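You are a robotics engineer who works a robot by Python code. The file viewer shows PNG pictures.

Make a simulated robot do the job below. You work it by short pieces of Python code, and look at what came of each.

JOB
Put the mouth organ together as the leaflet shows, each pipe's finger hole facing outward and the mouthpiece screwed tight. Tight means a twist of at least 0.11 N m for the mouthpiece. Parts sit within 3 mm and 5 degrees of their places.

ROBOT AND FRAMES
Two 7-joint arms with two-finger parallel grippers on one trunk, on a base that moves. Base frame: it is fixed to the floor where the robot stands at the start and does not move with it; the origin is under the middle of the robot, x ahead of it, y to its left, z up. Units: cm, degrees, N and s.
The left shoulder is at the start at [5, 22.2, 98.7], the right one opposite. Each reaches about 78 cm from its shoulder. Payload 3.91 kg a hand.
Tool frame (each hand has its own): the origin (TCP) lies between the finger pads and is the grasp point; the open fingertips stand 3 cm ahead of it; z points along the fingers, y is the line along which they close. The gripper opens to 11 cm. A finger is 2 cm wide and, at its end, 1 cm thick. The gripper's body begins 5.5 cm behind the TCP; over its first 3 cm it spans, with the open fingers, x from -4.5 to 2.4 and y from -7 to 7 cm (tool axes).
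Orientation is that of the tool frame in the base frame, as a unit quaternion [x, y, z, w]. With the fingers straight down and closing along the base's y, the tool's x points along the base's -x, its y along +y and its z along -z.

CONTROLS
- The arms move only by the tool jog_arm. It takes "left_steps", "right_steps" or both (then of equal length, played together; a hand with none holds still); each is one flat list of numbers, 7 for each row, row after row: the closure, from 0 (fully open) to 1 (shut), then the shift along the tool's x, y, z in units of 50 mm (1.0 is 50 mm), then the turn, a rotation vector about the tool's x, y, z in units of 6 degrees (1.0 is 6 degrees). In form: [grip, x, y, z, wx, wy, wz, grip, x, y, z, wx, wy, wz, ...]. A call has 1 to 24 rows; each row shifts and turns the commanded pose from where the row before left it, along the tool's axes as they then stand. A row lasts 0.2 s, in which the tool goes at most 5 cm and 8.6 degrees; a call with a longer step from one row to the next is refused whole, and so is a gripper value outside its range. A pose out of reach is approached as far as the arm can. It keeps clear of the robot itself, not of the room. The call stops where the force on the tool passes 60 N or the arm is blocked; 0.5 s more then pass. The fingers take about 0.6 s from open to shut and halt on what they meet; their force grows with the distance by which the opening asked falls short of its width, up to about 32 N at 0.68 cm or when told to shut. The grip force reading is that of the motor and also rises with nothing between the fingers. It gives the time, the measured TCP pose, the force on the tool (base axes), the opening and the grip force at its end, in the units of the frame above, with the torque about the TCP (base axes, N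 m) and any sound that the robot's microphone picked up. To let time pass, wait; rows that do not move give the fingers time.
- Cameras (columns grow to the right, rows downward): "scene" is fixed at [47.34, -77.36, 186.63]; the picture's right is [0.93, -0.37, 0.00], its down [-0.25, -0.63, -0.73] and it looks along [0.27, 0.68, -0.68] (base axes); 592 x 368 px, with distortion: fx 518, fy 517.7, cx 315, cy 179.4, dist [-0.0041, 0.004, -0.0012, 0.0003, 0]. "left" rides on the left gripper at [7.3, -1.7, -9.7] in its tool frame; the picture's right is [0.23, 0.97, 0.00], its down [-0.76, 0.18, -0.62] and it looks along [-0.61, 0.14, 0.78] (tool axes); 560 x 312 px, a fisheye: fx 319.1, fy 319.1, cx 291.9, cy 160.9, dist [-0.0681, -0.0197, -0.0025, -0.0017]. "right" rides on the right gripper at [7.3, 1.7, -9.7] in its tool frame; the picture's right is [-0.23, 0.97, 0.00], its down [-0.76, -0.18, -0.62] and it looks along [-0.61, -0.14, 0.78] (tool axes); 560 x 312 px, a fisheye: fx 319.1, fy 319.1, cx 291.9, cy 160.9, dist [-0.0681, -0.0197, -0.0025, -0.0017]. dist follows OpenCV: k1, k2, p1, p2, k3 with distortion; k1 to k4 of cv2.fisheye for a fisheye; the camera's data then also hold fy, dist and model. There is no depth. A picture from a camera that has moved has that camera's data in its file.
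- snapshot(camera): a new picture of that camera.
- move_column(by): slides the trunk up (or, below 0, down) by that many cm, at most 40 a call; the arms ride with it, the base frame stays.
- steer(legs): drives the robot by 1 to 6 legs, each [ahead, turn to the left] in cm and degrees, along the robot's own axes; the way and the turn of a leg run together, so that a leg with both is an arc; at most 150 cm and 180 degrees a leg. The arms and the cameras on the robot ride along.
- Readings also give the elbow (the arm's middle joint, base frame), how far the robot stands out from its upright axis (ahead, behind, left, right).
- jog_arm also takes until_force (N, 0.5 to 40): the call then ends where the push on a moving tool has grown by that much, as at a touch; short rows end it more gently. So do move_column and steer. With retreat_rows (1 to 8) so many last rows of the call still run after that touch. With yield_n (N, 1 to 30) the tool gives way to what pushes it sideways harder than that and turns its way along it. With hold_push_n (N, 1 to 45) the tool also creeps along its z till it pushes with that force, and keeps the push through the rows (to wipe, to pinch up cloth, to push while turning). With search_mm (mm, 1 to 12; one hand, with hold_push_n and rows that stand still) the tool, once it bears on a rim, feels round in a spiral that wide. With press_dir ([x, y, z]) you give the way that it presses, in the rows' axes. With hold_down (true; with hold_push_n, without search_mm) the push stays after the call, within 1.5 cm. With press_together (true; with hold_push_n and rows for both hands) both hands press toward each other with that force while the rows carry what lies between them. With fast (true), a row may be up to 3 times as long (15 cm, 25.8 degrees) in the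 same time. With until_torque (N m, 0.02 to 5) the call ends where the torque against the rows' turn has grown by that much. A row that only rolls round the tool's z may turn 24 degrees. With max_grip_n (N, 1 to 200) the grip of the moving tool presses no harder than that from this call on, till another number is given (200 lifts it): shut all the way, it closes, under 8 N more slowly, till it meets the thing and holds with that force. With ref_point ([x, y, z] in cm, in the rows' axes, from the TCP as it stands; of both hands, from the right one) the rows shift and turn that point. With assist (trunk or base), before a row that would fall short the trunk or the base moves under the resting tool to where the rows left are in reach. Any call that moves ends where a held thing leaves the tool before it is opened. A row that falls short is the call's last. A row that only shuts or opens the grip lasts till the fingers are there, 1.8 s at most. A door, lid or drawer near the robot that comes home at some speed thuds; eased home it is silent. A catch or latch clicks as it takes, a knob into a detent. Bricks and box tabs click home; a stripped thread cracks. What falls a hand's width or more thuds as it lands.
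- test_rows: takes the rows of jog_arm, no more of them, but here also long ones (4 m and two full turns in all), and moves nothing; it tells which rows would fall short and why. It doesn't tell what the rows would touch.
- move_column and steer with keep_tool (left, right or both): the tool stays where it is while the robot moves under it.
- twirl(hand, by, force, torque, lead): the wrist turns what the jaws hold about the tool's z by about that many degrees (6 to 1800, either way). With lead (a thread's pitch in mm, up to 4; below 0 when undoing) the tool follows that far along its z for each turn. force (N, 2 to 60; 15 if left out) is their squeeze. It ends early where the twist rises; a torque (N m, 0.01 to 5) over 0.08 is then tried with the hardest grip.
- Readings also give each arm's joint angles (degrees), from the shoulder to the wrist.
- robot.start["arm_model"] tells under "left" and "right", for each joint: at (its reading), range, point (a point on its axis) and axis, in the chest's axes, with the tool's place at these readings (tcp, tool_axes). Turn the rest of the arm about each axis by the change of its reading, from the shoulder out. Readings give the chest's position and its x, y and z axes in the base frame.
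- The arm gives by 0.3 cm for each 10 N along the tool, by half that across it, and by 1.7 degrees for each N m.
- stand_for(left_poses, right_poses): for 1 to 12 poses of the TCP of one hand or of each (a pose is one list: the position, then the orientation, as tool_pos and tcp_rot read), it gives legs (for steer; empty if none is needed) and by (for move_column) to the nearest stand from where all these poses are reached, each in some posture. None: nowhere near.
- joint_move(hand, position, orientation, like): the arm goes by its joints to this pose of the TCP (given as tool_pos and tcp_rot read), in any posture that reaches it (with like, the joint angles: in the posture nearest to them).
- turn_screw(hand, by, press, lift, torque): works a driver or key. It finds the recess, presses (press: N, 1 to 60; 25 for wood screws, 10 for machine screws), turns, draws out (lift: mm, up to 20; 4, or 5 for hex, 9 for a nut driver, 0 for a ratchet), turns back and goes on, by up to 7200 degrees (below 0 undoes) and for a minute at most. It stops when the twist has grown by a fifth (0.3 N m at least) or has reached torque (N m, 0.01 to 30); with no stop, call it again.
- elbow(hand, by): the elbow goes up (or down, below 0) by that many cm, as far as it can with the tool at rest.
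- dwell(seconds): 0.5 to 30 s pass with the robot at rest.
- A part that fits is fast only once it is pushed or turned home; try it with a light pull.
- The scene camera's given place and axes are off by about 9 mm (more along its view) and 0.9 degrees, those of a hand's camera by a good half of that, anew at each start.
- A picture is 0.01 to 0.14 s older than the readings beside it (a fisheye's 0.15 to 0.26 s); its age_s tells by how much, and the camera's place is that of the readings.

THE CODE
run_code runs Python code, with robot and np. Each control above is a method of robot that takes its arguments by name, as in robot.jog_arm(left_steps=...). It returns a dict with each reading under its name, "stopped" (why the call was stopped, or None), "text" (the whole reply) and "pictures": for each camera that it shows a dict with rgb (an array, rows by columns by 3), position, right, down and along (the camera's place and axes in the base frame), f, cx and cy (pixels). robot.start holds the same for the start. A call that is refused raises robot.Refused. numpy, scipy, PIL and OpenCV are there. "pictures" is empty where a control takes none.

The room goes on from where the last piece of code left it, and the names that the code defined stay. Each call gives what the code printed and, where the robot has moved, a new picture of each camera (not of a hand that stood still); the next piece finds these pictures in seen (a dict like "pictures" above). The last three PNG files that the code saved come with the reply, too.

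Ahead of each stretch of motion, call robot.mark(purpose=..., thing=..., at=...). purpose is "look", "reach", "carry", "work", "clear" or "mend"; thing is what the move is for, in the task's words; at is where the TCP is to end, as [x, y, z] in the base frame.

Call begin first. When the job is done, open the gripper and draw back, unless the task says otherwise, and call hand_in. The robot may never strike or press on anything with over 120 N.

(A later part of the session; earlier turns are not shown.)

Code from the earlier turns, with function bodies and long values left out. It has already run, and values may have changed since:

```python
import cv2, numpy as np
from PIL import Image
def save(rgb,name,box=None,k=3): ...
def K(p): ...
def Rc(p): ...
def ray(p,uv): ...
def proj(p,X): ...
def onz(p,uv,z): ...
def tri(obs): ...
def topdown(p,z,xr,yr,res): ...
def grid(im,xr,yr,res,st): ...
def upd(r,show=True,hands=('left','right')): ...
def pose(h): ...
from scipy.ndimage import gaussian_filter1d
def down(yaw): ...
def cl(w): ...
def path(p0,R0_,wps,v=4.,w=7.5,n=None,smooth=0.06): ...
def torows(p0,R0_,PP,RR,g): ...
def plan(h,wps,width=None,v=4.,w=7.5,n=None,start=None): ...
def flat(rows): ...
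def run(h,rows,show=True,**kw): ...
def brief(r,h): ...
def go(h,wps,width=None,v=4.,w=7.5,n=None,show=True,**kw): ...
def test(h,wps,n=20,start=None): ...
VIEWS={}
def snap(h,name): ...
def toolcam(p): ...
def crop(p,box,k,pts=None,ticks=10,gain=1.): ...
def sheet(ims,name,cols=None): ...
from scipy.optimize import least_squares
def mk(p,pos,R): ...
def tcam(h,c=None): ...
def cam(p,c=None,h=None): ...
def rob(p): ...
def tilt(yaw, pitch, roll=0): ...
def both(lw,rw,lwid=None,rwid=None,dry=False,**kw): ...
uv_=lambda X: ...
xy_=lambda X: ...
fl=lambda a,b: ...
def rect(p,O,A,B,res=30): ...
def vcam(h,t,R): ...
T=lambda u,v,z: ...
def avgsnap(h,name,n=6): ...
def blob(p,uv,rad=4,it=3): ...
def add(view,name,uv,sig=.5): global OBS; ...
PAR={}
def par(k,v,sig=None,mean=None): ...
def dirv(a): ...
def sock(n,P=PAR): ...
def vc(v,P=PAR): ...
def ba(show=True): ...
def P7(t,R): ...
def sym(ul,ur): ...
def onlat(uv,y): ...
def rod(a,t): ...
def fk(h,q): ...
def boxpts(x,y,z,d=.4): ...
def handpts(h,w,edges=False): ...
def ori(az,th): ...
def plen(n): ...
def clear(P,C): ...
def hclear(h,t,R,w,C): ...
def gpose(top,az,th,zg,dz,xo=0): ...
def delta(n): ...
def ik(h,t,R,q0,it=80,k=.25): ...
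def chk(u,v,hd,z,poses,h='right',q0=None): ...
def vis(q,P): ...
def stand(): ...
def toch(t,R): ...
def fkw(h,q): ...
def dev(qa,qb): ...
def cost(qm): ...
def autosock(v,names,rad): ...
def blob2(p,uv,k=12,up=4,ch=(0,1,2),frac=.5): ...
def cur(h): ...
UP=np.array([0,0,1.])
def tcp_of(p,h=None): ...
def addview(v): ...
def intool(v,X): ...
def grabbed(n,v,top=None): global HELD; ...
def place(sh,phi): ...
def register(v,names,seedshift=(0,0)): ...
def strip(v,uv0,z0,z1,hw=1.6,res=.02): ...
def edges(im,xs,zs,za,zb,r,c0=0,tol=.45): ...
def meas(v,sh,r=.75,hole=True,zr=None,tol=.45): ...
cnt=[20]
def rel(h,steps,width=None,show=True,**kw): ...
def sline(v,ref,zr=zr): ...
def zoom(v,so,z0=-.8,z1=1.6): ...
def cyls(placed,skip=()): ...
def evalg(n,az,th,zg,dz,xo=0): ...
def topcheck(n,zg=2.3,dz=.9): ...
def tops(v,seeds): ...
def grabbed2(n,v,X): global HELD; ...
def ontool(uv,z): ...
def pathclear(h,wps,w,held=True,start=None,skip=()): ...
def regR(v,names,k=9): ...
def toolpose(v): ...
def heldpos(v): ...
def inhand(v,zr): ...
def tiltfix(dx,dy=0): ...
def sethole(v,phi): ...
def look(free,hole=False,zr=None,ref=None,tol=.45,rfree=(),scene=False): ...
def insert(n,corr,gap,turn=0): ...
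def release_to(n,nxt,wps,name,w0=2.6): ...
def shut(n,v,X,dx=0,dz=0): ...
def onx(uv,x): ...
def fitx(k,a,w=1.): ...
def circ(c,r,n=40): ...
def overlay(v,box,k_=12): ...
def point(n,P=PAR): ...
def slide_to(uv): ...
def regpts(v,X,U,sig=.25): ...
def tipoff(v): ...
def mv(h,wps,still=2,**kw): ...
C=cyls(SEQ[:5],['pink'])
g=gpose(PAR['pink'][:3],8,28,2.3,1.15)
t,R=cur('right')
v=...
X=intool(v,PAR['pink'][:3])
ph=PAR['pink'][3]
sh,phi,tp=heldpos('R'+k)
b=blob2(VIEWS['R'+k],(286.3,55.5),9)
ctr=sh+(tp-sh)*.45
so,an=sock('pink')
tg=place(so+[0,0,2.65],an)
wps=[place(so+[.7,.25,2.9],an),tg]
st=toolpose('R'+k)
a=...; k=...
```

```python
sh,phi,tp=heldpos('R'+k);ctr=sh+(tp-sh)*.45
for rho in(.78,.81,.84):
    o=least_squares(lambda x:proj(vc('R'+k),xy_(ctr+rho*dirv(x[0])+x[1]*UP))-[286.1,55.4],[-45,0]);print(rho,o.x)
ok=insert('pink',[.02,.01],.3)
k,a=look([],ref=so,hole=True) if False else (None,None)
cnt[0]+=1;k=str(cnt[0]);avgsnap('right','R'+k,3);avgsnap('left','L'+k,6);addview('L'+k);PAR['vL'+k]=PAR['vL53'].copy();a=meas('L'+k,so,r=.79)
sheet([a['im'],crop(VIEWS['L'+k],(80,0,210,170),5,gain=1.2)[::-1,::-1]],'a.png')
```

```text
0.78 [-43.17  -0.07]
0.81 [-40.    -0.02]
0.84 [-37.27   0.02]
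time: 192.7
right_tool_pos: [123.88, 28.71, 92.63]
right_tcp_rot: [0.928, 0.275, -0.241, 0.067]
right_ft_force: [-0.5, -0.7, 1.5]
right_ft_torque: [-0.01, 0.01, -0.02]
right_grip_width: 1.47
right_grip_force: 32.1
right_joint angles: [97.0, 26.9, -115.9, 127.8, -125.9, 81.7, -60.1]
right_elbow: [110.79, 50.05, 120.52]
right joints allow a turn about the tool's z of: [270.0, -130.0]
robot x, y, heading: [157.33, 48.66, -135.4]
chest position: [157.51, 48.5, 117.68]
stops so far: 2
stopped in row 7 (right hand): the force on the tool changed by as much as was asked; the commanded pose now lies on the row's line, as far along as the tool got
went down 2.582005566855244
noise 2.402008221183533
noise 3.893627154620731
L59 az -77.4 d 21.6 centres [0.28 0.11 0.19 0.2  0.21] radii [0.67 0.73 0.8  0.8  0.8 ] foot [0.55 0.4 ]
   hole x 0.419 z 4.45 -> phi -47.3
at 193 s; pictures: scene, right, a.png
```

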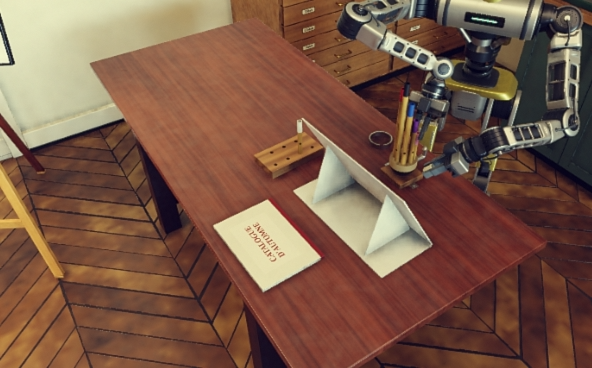

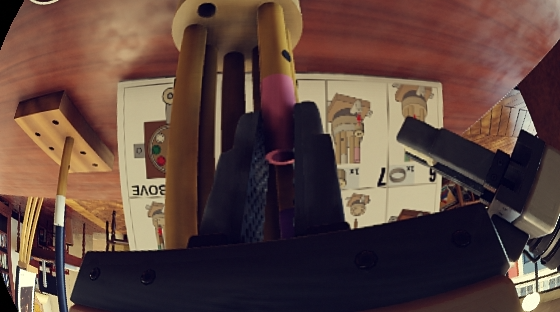

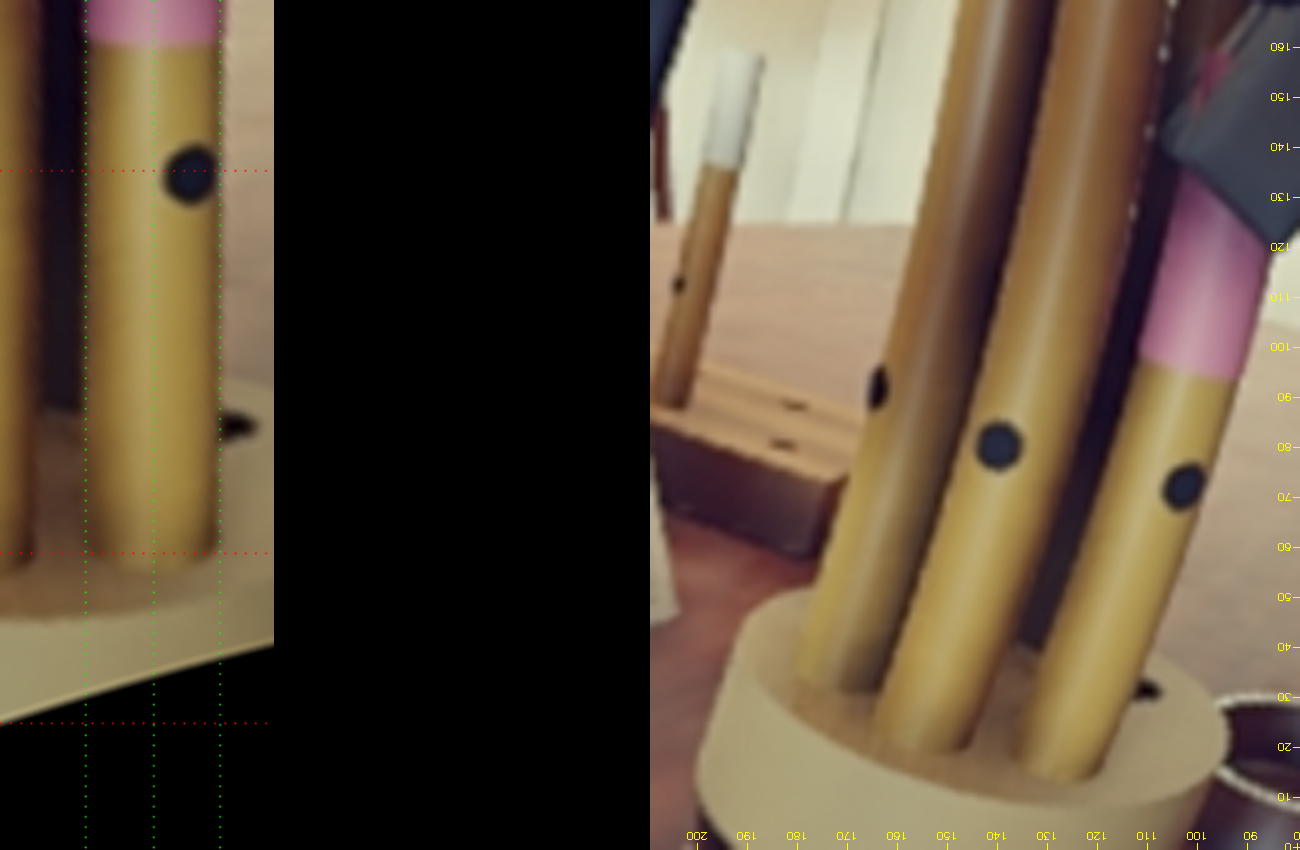

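```python
print([round(meas(v_,np.r_[PAR['white'][:2],77],r=.76)['phi']) for v_ in('L45','L46','L57')],PAR['white'])
PAR['white'][3]=-106
g=gpose(PAR['white'][:3],-173,22,2.3,1.1);t,R=cur('right');zt=R.apply([0,0,1.]);print(evalg('white',-173,22,2.3,1.1)[2:])
wps=[(t-4*zt,R),(T(128.3,6.5,101),ori(15,20)),(T(126.5,13,105),ori(0,10)),(T(117,23,105),ori(-60,0)),(T(107,29,101),ori(-130,3)),(g[0]+6*UP,ori(-170,18)),(g[0]+3.5*UP,g[1]),g]
def test(h,wps,n=20,start=None):
    r=robot.test_rows(**{h+'_steps':flat(plan(h,wps,n=n))});print(r['text']);return r
if release_to('pink','white',wps,'white pipe'): v,X=topcheck('white')
```

```text
L45 az -58.5 d 56.7 centres [0.19 0.18 0.2  0.2  0.19] radii [0.78 0.78 0.76 0.77 0.75] foot [-0.05  0.46]
   hole x -0.585 z 4.46 -> phi -106.5
L46 az -58.5 d 56.7 centres [0.21 0.21 0.21 0.2  0.2 ] radii [0.77 0.77 0.76 0.77 0.76] foot [-0.1   0.41]
   hole x -0.581 z 4.47 -> phi -106.0
L57 az -58.6 d 56.8 centres [0.03 0.02 0.02 0.02 0.02] radii [0.77 0.77 0.77 0.77 0.76] foot [-0.23  0.47]
   hole x -0.582 z 4.45 -> phi -106.3
[-107, -106, -106] [ 100.94   29.93   90.02 -110.38]
([(7.49, 'leaflet'), (3.36, 'leaflet')], [(0.4, 'green'), (1.62, 'red')], (0.68, 'green'))
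clearance fingers/body/pipe [(0.45, 'pink'), (1.31, 'green'), (9, None)]
every row is in reach
noise 2.2971239077664487
noise 0.8333257020757021
released view 60
time: 201.0
right_tool_pos: [91.91, 49.32, 90.96]
right_tcp_rot: [-0.157, 0.968, 0.029, 0.192]
right_ft_force: [0.9, 0.1, -0.2]
right_mean force: [-0.38, -0.01, -0.16]
right_ft_torque: [-0.01, -0.01, 0.0]
right_grip_width: 3.23
right_grip_force: 0.1
right_joint angles: [87.2, 50.4, -109.8, 43.5, -68.2, 95.1, 16.9]
right_elbow: [108.54, 61.93, 116.05]
right joints allow a turn about the tool's z of: [160.0, -190.0]
robot x, y, heading: [157.33, 48.67, -135.4]
chest position: [157.51, 48.5, 117.67]
stops so far: 2
noise 1.018698259721284
R61 pred [281.41 155.23] seen [280.47 157.1 ] top in tool: model [-0.52 -0.07  1.24] seen [-0.65 -0.15  1.29]
at 201 s; pictures: scene, right, a.png
```

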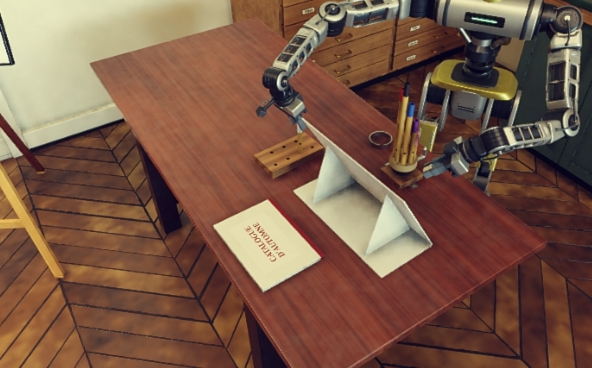

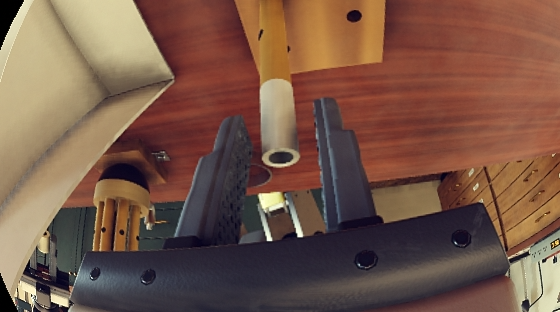

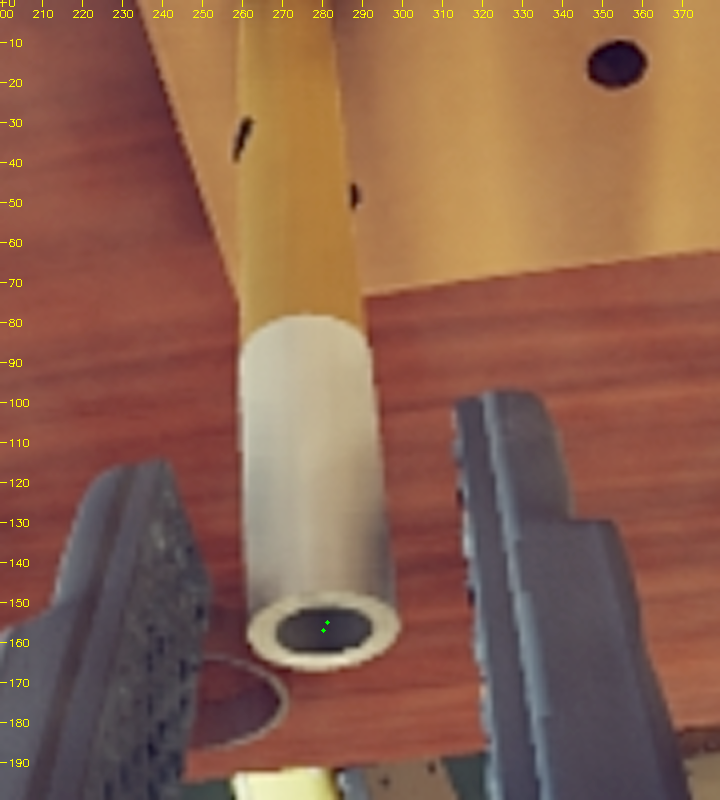

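```python
add(v,'t_white',(280.47,157.1),.25);add(v,'h_red',blob2(VIEWS[v],(353.6,15.4),13),.2);add(v,'B',(383,61.5),.7);add(v,'f_white',(260,34),.4)
ba(False);X=intool(v,PAR['white'][:3]);print(PAR['v'+v],X,PAR['white'],PAR['right'],PAR['chest']);PAR['white'][3]=-106
shut('white',v,X);Image.open('a.png').save('b.png')
ph=-106
wps=[place((105,28.5,84.5),ph+10),place((109,24,86),ph+32),place((112,19,85.5),ph+50)]
if pathclear('right',wps,1.5)>1.5 and 'every row' in test('right',wps)['text']:
    robot.mark(purpose='carry',thing='white pipe',at=list(wps[-1][0]))
    mv('right',wps,v=2.6)
    cnt[0]+=1;k=str(cnt[0]);avgsnap('right','R'+k,3);avgsnap('left','L'+k,8);addview('L'+k);addview('R'+k);sh,phi,tp=heldpos('R'+k);print(k,sh,phi);a=meas('L'+k,sh,r=.76)
    sheet([a['im'],crop(VIEWS['L'+k],(80,0,210,170),5,gain=1.2)[::-1,::-1]],'a.png')
```

```text
[-0.02  0.03 -0.04  0.01  0.02  0.01] [-0.57 -0.12  1.19] [ 100.95   29.92   90.03 -112.94] [ 0.44  0.55 -0.12  0.12 -0.12 -0.58] [123.93   4.66  81.81   2.8   -0.49  45.02]
time: 202.2
right_tool_pos: [91.94, 49.4, 90.87]
right_tcp_rot: [-0.157, 0.968, 0.029, 0.191]
right_ft_force: [-0.7, 0.2, 0.0]
right_mean force: [-0.08, 0.29, -0.3]
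right_ft_torque: [-0.02, -0.02, 0.01]
right_grip_width: 1.46
right_grip_force: 31.7
right_joint angles: [87.3, 50.6, -109.8, 44.1, -68.2, 94.9, 17.2]
right_elbow: [108.8, 61.92, 116.19]
right joints allow a turn about the tool's z of: [160.0, -190.0]
robot x, y, heading: [157.33, 48.66, -135.4]
chest position: [157.5, 48.49, 117.67]
stops so far: 2
{'n': 'white', 'top': array([-0.57,  0.  ,  1.19]), 'ax': array([-0.38, -0.  , -0.93]), 'hd': array([ 0.36, -0.92, -0.14]), 'L': 13}
time: 204.5
right_tool_pos: [92.01, 49.25, 95.42]
right_tcp_rot: [-0.157, 0.968, 0.03, 0.191]
right_ft_force: [0.3, 0.0, -0.6]
right_ft_torque: [0.02, 0.05, -0.01]
right_grip_width: 1.46
right_grip_force: 31.7
right_joint angles: [93.0, 52.5, -109.2, 47.4, -69.6, 100.0, 19.4]
right_elbow: [108.63, 62.79, 118.22]
right joints allow a turn about the tool's z of: [150.0, -190.0]
robot x, y, heading: [157.33, 48.66, -135.4]
chest position: [157.5, 48.49, 117.67]
stops so far: 2
noise 2.720940252498926
view 62
clearance fingers/body/pipe [(8.57, 'leaflet'), (3.82, 'leaflet'), (5.46, 'table')]
every row is in reach
time: 206.8
right_tool_pos: [105.69, 40.48, 99.15]
right_tcp_rot: [-0.555, 0.81, 0.109, 0.159]
right_ft_force: [-0.1, -0.2, -0.2]
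right_mean force: [0.01, -0.45, -0.6]
right_ft_torque: [-0.03, 0.0, -0.01]
right_grip_width: 1.46
right_grip_force: 32.3
right_joint angles: [101.9, 49.4, -109.0, 89.0, -76.8, 101.9, 13.6]
right_elbow: [109.02, 61.71, 121.36]
right joints allow a turn about the tool's z of: [160.0, -180.0]
robot x, y, heading: [157.32, 48.67, -135.4]
chest position: [157.5, 48.5, 117.7]
stops so far: 2
noise 6.636172004876801
noise 5.682209142302817
63 [112.07  19.15  85.36] -55.552552139509196
L63 az -63.7 d 41.9 centres [0.11 0.12 0.11 0.12 0.11] radii [0.79 0.78 0.77 0.77 0.8 ] foot [0.22 0.45]
   hole x 0.009 z 4.59 -> phi -63.1
at 207 s; pictures: scene, right, b.png, a.png
```

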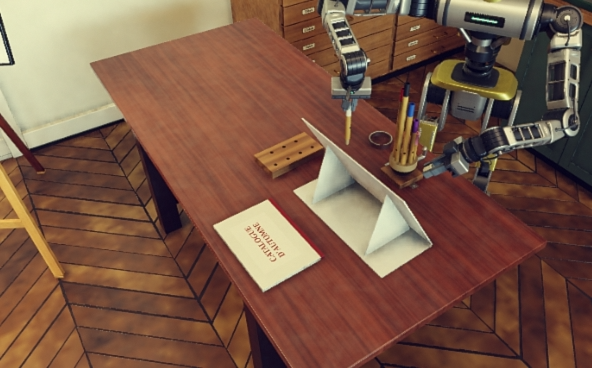

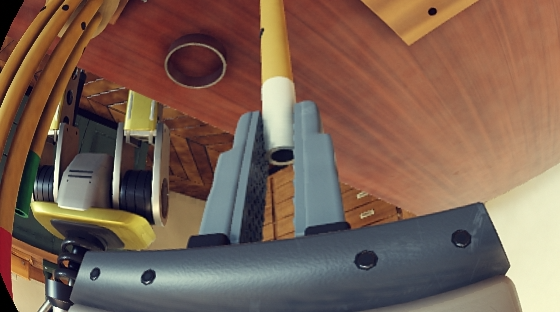

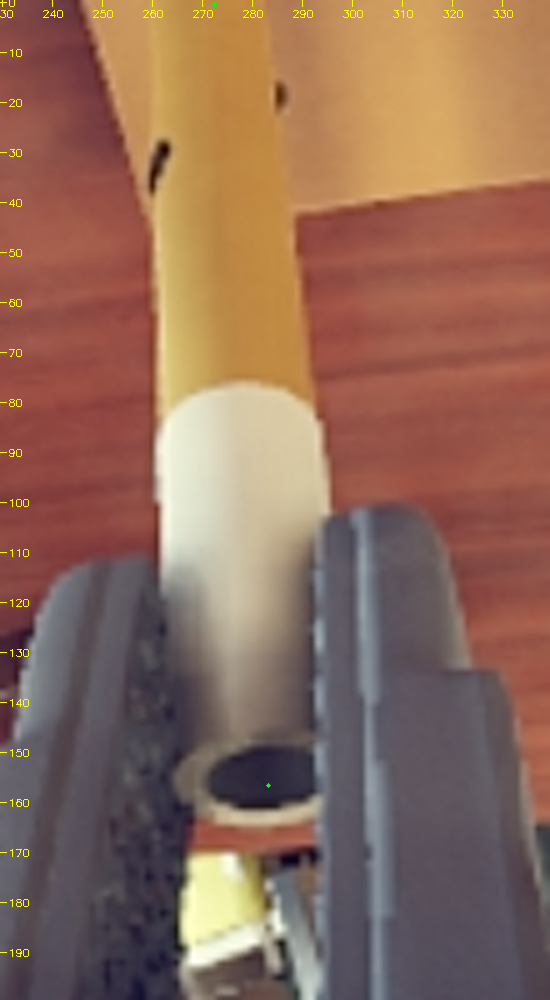

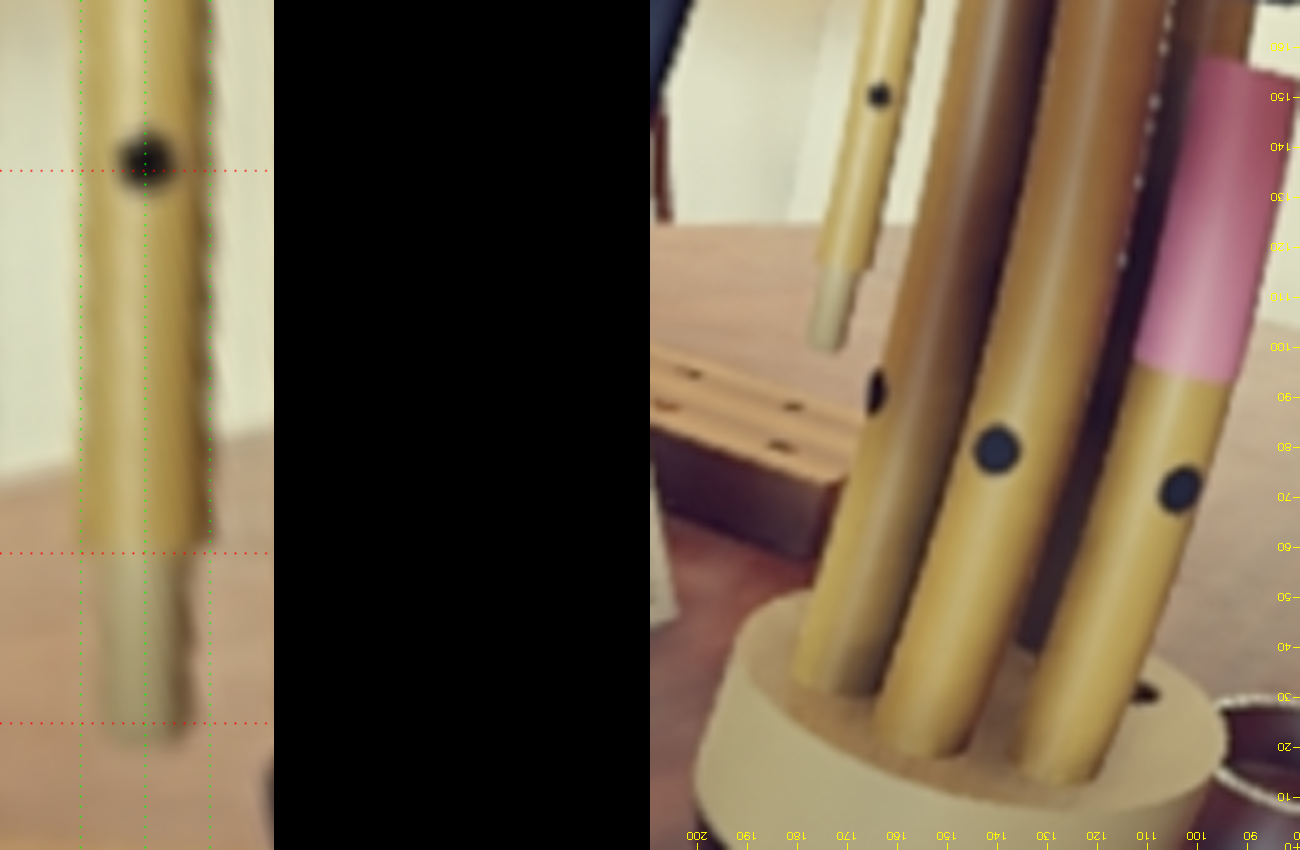

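```python
sethole('R'+k,-62.8);slide_to((283,155.1))
so,an=sock('white');tg=place(so+[0,0,2.65],an)
wps=[place((119,22,88),-20),place((125.5,17,89),25),place((128.3,10.5,87.5),an-3),place(so+[1.9,-.4,3.4],an),place(so+[.7,-.25,2.85],an),tg]
st=toolpose('R'+k)
print(pathclear('right',wps[:4],1.5,start=st))
if pathclear('right',wps+[place(so,an)],1.5,start=st)>.15 and pathclear('right',wps[:4],1.5,start=st)>1.2 and 'every row' in test('right',wps,n=24)['text']:
    robot.mark(purpose='carry',thing='white pipe',at=list(wps[-2][0]))
    rows=plan('right',wps[:4],v=2.6,w=8,start=st)+plan('right',wps[4:5],v=.6,start=wps[3])+[[1,0,0,0,0,0,0]]*2
    print(len(rows));run('right',rows)
    cnt[0]+=1;k=str(cnt[0]);avgsnap('right','R'+k,3);avgsnap('left','L'+k,8);addview('L'+k);addview('R'+k)
    overlay('R'+k,(235,0,345,55),7);sheet([crop(VIEWS['L'+k],(60,0,210,170),5,gain=1.2)[::-1,::-1]],'b.png')
```

```text
slide [-0.08 -0.  ] [ 0. -0.]
clearance fingers/body/pipe [(1.79, 'green'), (0.58, 'black'), (2.38, 'green')]
0.58
clearance fingers/body/pipe [(0.34, 'green'), (0.59, 'black'), (0.54, 'green')]
clearance fingers/body/pipe [(1.79, 'green'), (0.58, 'black'), (2.38, 'green')]
at 207 s; pictures: none, as the robot has not moved
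```

```python
wps=[place((117,23,87),-15),place((123.5,20.5,89),35),place((128.5,14,89),an+3),place((129,9,87),an),place(so+[1.9,-.4,3.4],an),place(so+[.7,-.25,2.85],an),tg]
if pathclear('right',wps[:5],1.5,start=st)>1.2 and 'every row' in test('right',wps,n=24)['text']:
    robot.mark(purpose='carry',thing='white pipe',at=list(wps[-2][0]))
    rows=plan('right',wps[:5],v=2.8,w=8.2,start=st)+plan('right',wps[5:6],v=.7,start=wps[4])+[[1,0,0,0,0,0,0]]*2
    print(len(rows));run('right',rows)
    cnt[0]+=1;k=str(cnt[0]);avgsnap('right','R'+k,3);avgsnap('left','L'+k,8);addview('L'+k);addview('R'+k)
    overlay('R'+k,(235,0,345,55),7);sheet([crop(VIEWS['L'+k],(60,0,210,170),5,gain=1.2)[::-1,::-1]],'b.png')
```

```text
clearance fingers/body/pipe [(2.23, 'green'), (0.9, 'red'), (2.44, 'pink')]
at 207 s; pictures: none, as the robot has not moved
```

```python
for cand in([place((117,23,87),-15),place((123.5,20.5,89),40),place((128.5,14,89),an+12),place((129,9,87),an+6),place(so+[1.9,-.4,3.4],an)],
            [place((117,23,87),-15),place((123.5,20.5,89),35),place((129.5,14.5,89),an+5),place((129.7,9,87),an),place(so+[1.9,-.4,3.4],an)]):
    prev=st
    for w_ in cand: pathclear('right',[w_],1.5,start=prev);prev=w_
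    test('right',cand+[tg],n=24)
pathclear('right',[place(so+[.7,-.25,2.85],an),tg,place(so,an)],1.5,start=prev)
```

```text
clearance fingers/body/pipe [(9, None), (1.57, 'red'), (6.24, 'leaflet')]
clearance fingers/body/pipe [(9, None), (0.91, 'red'), (8.2, None)]
clearance fingers/body/pipe [(5.1, 'green'), (4.65, 'red'), (6.36, 'green')]
clearance fingers/body/pipe [(2.87, 'green'), (4.88, 'red'), (3.67, 'green')]
clearance fingers/body/pipe [(2.23, 'green'), (3.86, 'red'), (2.44, 'pink')]
every row is in reach
clearance fingers/body/pipe [(9, None), (1.57, 'red'), (6.24, 'leaflet')]
clearance fingers/body/pipe [(9, None), (0.9, 'red'), (8.2, None)]
clearance fingers/body/pipe [(6.11, 'green'), (4.75, 'red'), (7.36, 'green')]
clearance fingers/body/pipe [(3.43, 'green'), (5.38, 'red'), (4.34, 'green')]
clearance fingers/body/pipe [(2.23, 'green'), (3.86, 'red'), (2.44, 'pink')]
every row is in reach
clearance fingers/body/pipe [(0.34, 'green'), (1.72, 'green'), (0.54, 'green')]
at 207 s; pictures: scene
```

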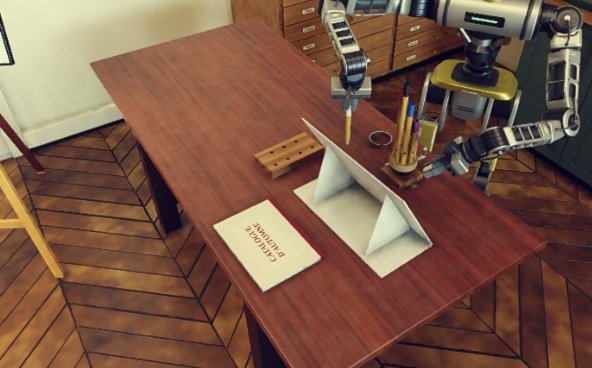

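```python
wps=[place((115.5,24.5,87),-30),place((122.5,23.5,89),32),place((128.5,14,89),an+5),place((129,9,87),an),place(so+[1.9,-.4,3.4],an),place(so+[.6,-.25,2.8],an),tg]
if pathclear('right',wps[:5],1.5,start=st)>2 and 'every row' in test('right',wps,n=24)['text']:
    robot.mark(purpose='carry',thing='white pipe',at=list(wps[-2][0]))
    rows=plan('right',wps[:5],v=3.,w=8.3,start=st)+plan('right',wps[5:6],v=.9,start=wps[4])+[[1,0,0,0,0,0,0]]*2
    print(len(rows));run('right',rows)
    cnt[0]+=1;k=str(cnt[0]);avgsnap('right','R'+k,3);avgsnap('left','L'+k,8);addview('L'+k);addview('R'+k)
    overlay('R'+k,(235,0,345,55),7);sheet([crop(VIEWS['L'+k],(60,0,210,170),5,gain=1.2)[::-1,::-1]],'b.png')
```

```text
clearance fingers/body/pipe [(2.23, 'green'), (2.42, 'red'), (2.44, 'pink')]
every row is in reach
25
time: 212.0
right_tool_pos: [123.6, 31.46, 98.63]
right_tcp_rot: [0.98, -0.037, -0.193, -0.008]
right_ft_force: [0.8, 1.1, 0.3]
right_mean force: [0.21, -0.38, -0.19]
right_ft_torque: [0.01, -0.03, 0.01]
right_grip_width: 1.46
right_grip_force: 31.9
right_joint angles: [103.4, 27.4, -106.3, 124.3, -98.6, 93.3, -35.1]
right_elbow: [111.24, 50.43, 123.38]
right joints allow a turn about the tool's z of: [210.0, -130.0]
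robot x, y, heading: [157.33, 48.66, -135.4]
chest position: [157.5, 48.49, 117.7]
stops so far: 2
noise 2.7996006967673748
noise 5.541406151950194
tip-socket [ 0.5  -0.44  0.72] top [126.42   6.21  97.72] phi 44.028699899645964
at 212 s; pictures: scene, right, a.png, b.png
```

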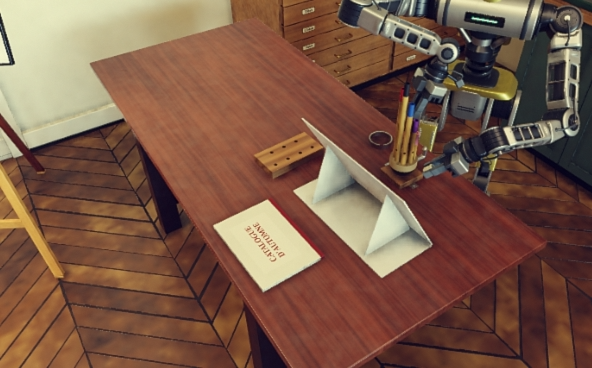

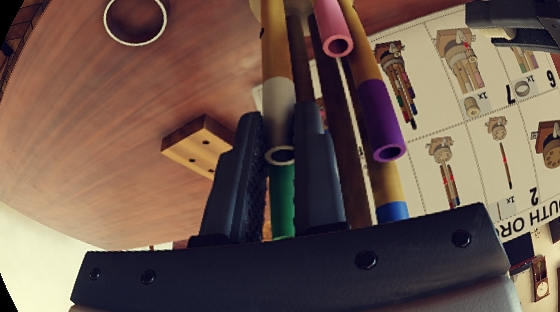

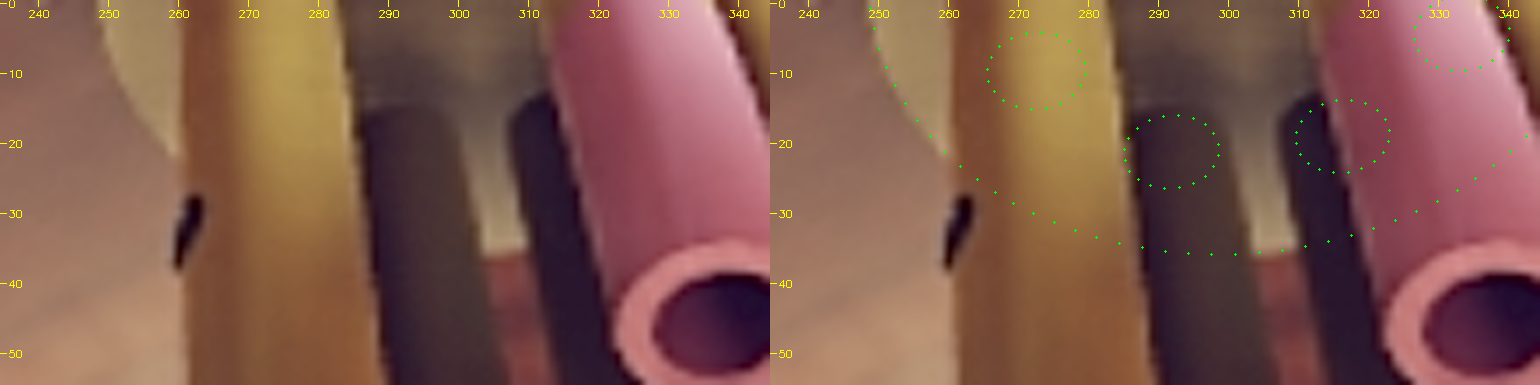

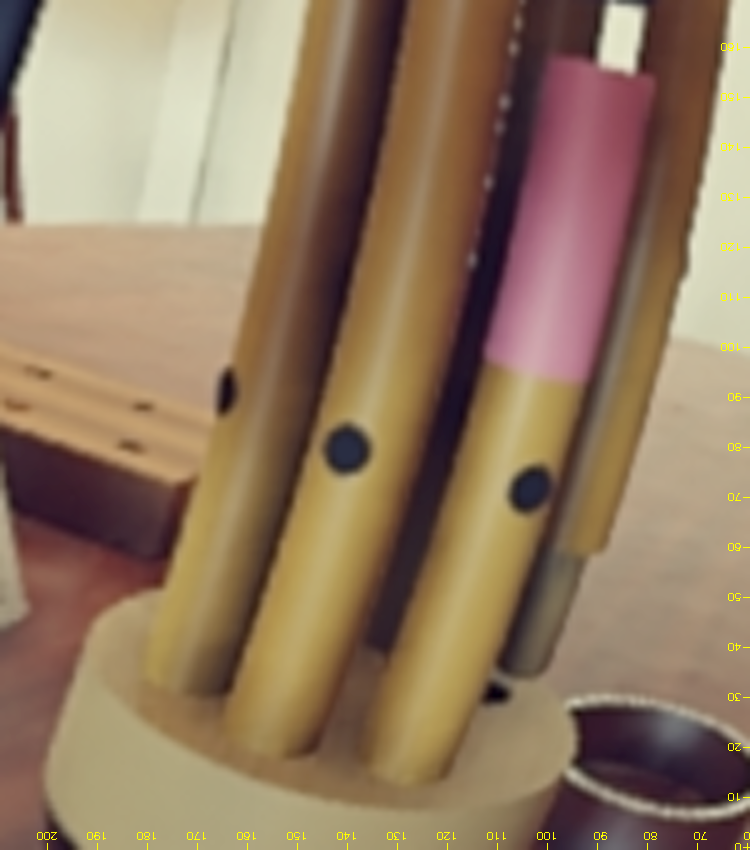

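```python
def ptop(n): return sock(n)[0]+[0,0,round(plen(n))]
U=[blob2(VIEWS['R'+k],(337.5,46),14,ch=(0,)),blob2(VIEWS['R'+k],(389.5,152.5),14,ch=(0,))];print(U,[proj(vc('R'+k),xy_(ptop(n))) for n in('pink','purple')])
regpts('R'+k,[ptop('pink'),ptop('purple')],U,.5);e=tipoff('R'+k);print(e);inhand('R'+k,[(1,3),(5.5,8)])
im,xs,zs,lat,az,dist=strip('L'+k,so,so[2]-.8,so[2]+4,1.6,.008);print(lat,e@lat)
I=np.clip(im*1.3,0,255).astype('u1')
for x in(-.5,0,.5,1.): I[::8,int((x+1.6)/.008)]=(0,255,0)
sheet([I],'a.png')
for za,zb in((-.06,.06),(1.3,2.5),(3.2,3.9)):
    pr=im[(zs>so[2]+za)&(zs<so[2]+zb)].mean(0).mean(1);g_=gaussian_filter1d(pr,4,order=1);m=xs>.3;print(za,xs[m][g_[m].argmax()])
```

```text
[array([337.92,  45.78]), array([389.49, 152.42])] [array([338.58,  45.38]), array([390.21, 151.88])]
regpts [ 0.01 -0.04 -0.01 -0.01 -0.    0.01]
[ 0.5  -0.48  0.7 ]
right cam lat (tool) [ 0.17 -0.98 -0.07] [0.06 0.03] [0.8 0.8] model top 0.014815580879821101
[ 0.98  0.18 -0.  ] 0.40551644523922653
-0.06 0.720000000000002
1.3 1.2320000000000024
3.2 1.4880000000000027
at 212 s; pictures: a.png
```

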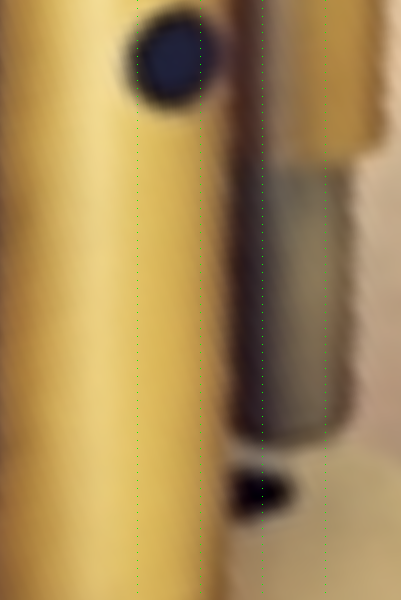

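```python
def redge(v,za,zb):
    im,xs,zs,lat,az,dist=strip(v,so,so[2]-.8,so[2]+4,1.6,.008);pr=im[(zs>so[2]+za)&(zs<so[2]+zb)].mean(0).mean(1);g_=gaussian_filter1d(pr,4,order=1);m=(xs>.3)&(xs<(1. if za<0 else 1.58));return xs[m][g_[m].argmax()]
ref=np.mean([redge(v_,-.06,.06) for v_ in('L57','L51','L46','L52')]);c0=.72-ref;latoff=.695*(1-.5/25)-c0;print(ref,c0,latoff)
e2=e[:2]+.04*dirv(75)[:2];e2=e2+(.8*(latoff-e2@lat[:2]))*dirv(-15)[:2]/(dirv(-15)@lat);print(e2)
robot.mark(purpose='carry',thing='white pipe',at=list(tg[0]))
rel('right',[[-e2[0]/2,-e2[1]/2,-.12]]*2+[[0,0,0]]*2,until_force=4,show=False)
cnt[0]+=1;k=str(cnt[0]);avgsnap('right','R'+k,3);avgsnap('left','L'+k,8);addview('L'+k);addview('R'+k)
U=[blob2(VIEWS['R'+k],proj(vc('R'+k),xy_(ptop(n))),14,ch=(0,)) for n in('pink','purple')];regpts('R'+k,[ptop('pink'),ptop('purple')],U,.5);e=tipoff('R'+k)
c0=redge('L'+k,-.06,.06)-ref;print(e,c0,redge('L'+k,1,2.2)-.54-c0,redge('L'+k,3,3.9)-.79-c0)
sheet([zoom('L'+k,so)],'a.png')
```

```text
0.728000000000002 -0.008000000000002006 0.6891000000000019
[ 0.74 -0.5 ]
noise 1.6958107387049413
noise 4.867122458429324
regpts [-0.04 -0.04 -0.02 -0.    0.01  0.01]
[-0.28  0.05  0.49] 0.0 -0.04399999999999826 -0.037999999999998035
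at 213 s; pictures: scene, right, a.png
```

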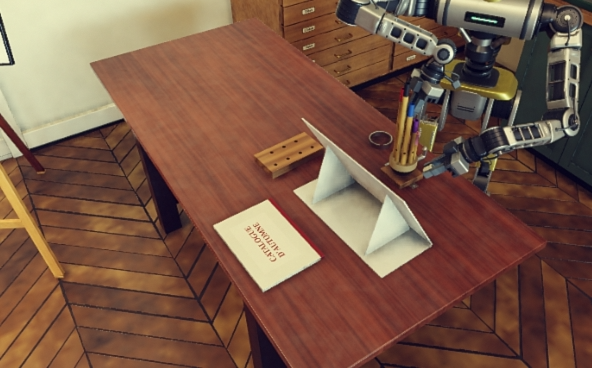

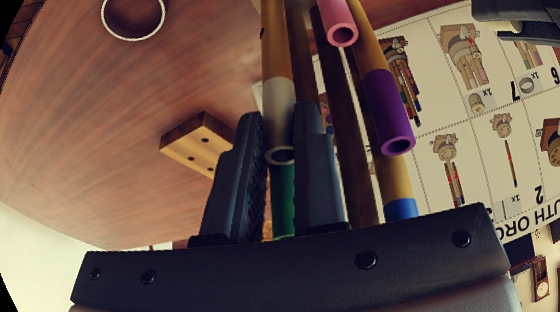

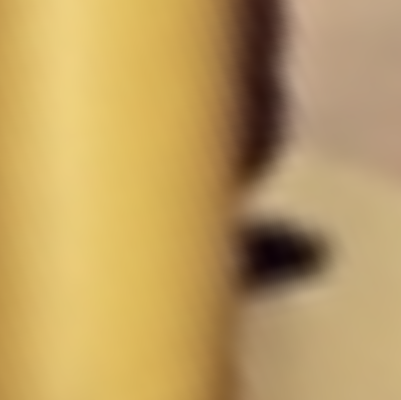

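```python
ok=insert('white',[.2,-.06],.45)
cnt[0]+=1;k=str(cnt[0]);avgsnap('right','R'+k,3);avgsnap('left','L'+k,4);addview('R'+k);print(heldpos('R'+k),so)
sheet([crop(VIEWS['L'+k],(60,0,210,170),5,gain=1.2)[::-1,::-1],crop(VIEWS['R'+k],(230,0,380,170),5,gain=1.3)],'a.png')
```

```text
time: 216.7
right_tool_pos: [123.0, 31.79, 95.73]
right_tcp_rot: [0.98, -0.038, -0.194, -0.007]
right_ft_force: [-0.3, -0.5, 0.8]
right_ft_torque: [-0.01, 0.09, -0.01]
right_grip_width: 1.46
right_grip_force: 32.2
right_joint angles: [100.7, 27.7, -110.4, 124.0, -103.6, 90.4, -34.2]
right_elbow: [110.83, 50.46, 122.26]
right joints allow a turn about the tool's z of: [210.0, -140.0]
robot x, y, heading: [157.33, 48.66, -135.4]
chest position: [157.56, 48.5, 117.78]
stops so far: 2
stopped in row 7 (right hand): the force on the tool changed by as much as was asked; the commanded pose now lies on the row's line, as far along as the tool got
went down 2.721229313297414
noise 5.272810532087861
noise 7.12466414875662
(array([125.87,   6.66,  81.81]), np.float64(43.94579677801558), array([125.89,   6.69,  94.81])) [125.93   6.62  81.81]
at 217 s; pictures: scene, right, a.png
```

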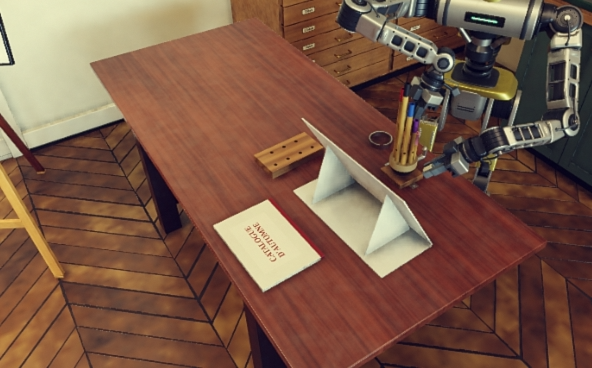

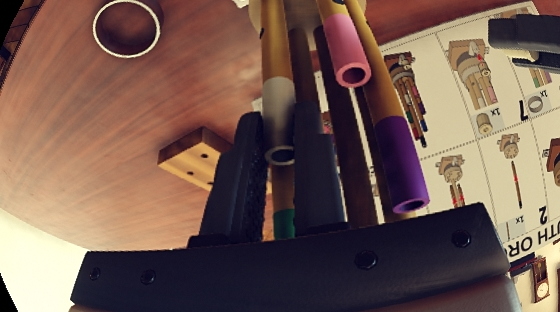

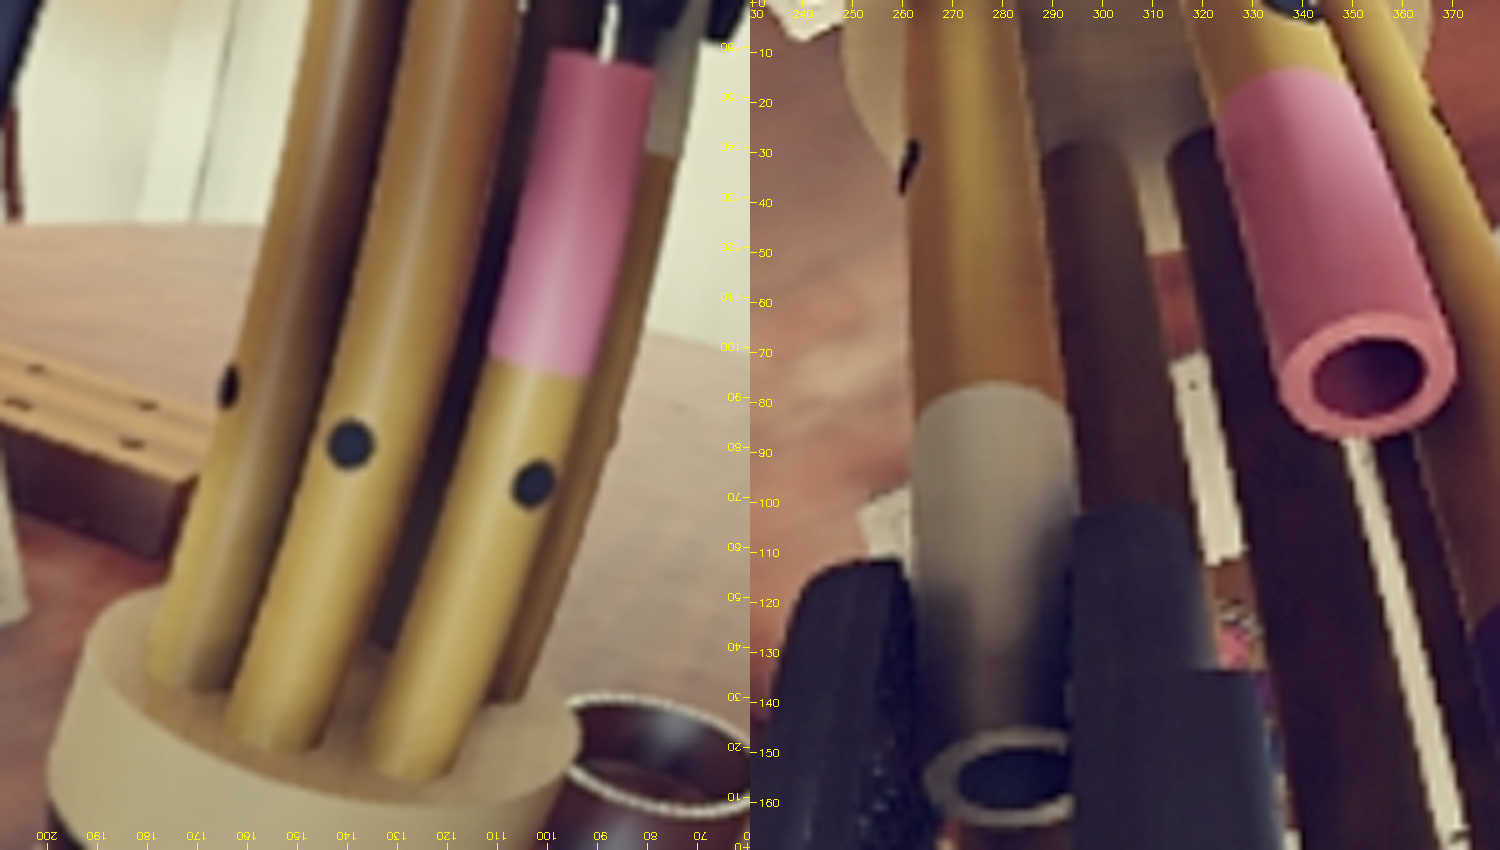

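```python
ims=[]
for v_,ns in(('R61',('blue','black','red','green')),('R63',('black','red','green')),('R53',('red',)),('R41',('black',))):
    for n in ns:
        im,xs,zs,lat,az,dist=strip(v_,sock(n)[0],83,89.5,1.4,.016);I=np.clip(im*1.25,0,255).astype('u1').copy()
        x=.78*np.sin(np.radians(sock(n)[1]-az));print(v_,n,'az %.1f d %.1f expect x %.2f'%(az,dist,x))
        for xx,c_ in((-.8,(0,255,0)),(.8,(0,255,0)),(x,(0,0,255))): I[::8,int((xx+1.4)/.016)]=c_
        cv2.putText(I,v_+n,(2,12),0,.45,(255,255,255));ims.append(I)
sheet(ims,'a.png')
# band: fit the bright top rim in several views
def rimpts(v,c,r,z):
    q=vc(v);g=q['rgb'].astype('f4')[...,1:].mean(2);out=[]
    for a_ in np.arange(0,360,8):
        rs=np.arange(r-.9,r+.9,.02);uv=proj(q,xy_(np.r_[c,z]+rs[:,None]*dirv(a_)))
        if uv.min()<1: continue
        pr=cv2.remap(g,uv[:,:1].astype('f4'),uv[:,1:].astype('f4'),cv2.INTER_CUBIC).ravel();w=np.clip(pr-(pr.max()+np.median(pr))/2,0,None)
        if pr.max()-np.median(pr)>35 and 8<pr.argmax()<len(rs)-8: out.append((uv*w[:,None]).sum(0)/w.sum())
    return np.array(out)
x=np.r_[uv_(onz(vc('R33'),(172,61),75.8)),3.9];VS=['R33','R52','R53','R63','R47','R46','L6','R'+k]
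for it in range(3):
    PTS={v_:rimpts(v_,x[:2],x[3],x[2]) for v_ in VS}
    f=lambda x:np.concatenate([np.linalg.norm(uv_(onz(vc(v_),P,x[2]))[:,:2]-x[:2],axis=1)-x[3] for v_,P in PTS.items() if len(P)>3])
    o=least_squares(f,x,loss='soft_l1',f_scale=.05);x=o.x;print(x,np.std(o.fun),[len(P) for P in PTS.values()])
RING=x.copy()
ims=[]
for v_,box in(('R63',(150,20,240,100)),('R'+k,(85,0,175,80))):
    P=np.vstack([circ(x[:3],x[3]+.15,50),circ(x[:3],x[3]-.15,50),circ([x[0],x[1],74.1],x[3]+.15,50)]);ims.append(crop(VIEWS[v_],box,8,proj(vc(v_),xy_(P)),gain=1.5))
sheet(ims,'b.png')
sheet([rect(vc('L63'),xy_([109.6,-24.3,74.1]),xy_([0,20,0]),xy_([-8,0,13.8]),res=55)],'c.png')
```

```text
R61 blue az 139.6 d 43.4 expect x 0.78
R61 black az 140.9 d 41.6 expect x 0.49
R61 red az 143.8 d 41.0 expect x -0.13
R61 green az 146.3 d 42.2 expect x -0.65
R63 black az 161.8 d 18.2 expect x 0.24
R63 red az 168.4 d 18.5 expect x -0.43
R63 green az 171.7 d 20.4 expect x -0.77
R53 red az 174.7 d 5.8 expect x -0.50
R41 black az -133.9 d 6.3 expect x -0.57
[129.38  22.1   76.07   3.86] 0.07876867777723236 [45, 45, 45, 45, 45, 38, 45, 34]
[129.38  22.1   76.07   3.86] 0.07875402378631147 [45, 45, 45, 45, 45, 41, 45, 36]
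[129.38  22.1   76.07   3.86] 0.07872237710279809 [45, 45, 45, 45, 45, 41, 45, 36]
at 217 s; pictures: a.png, b.png, c.png
```

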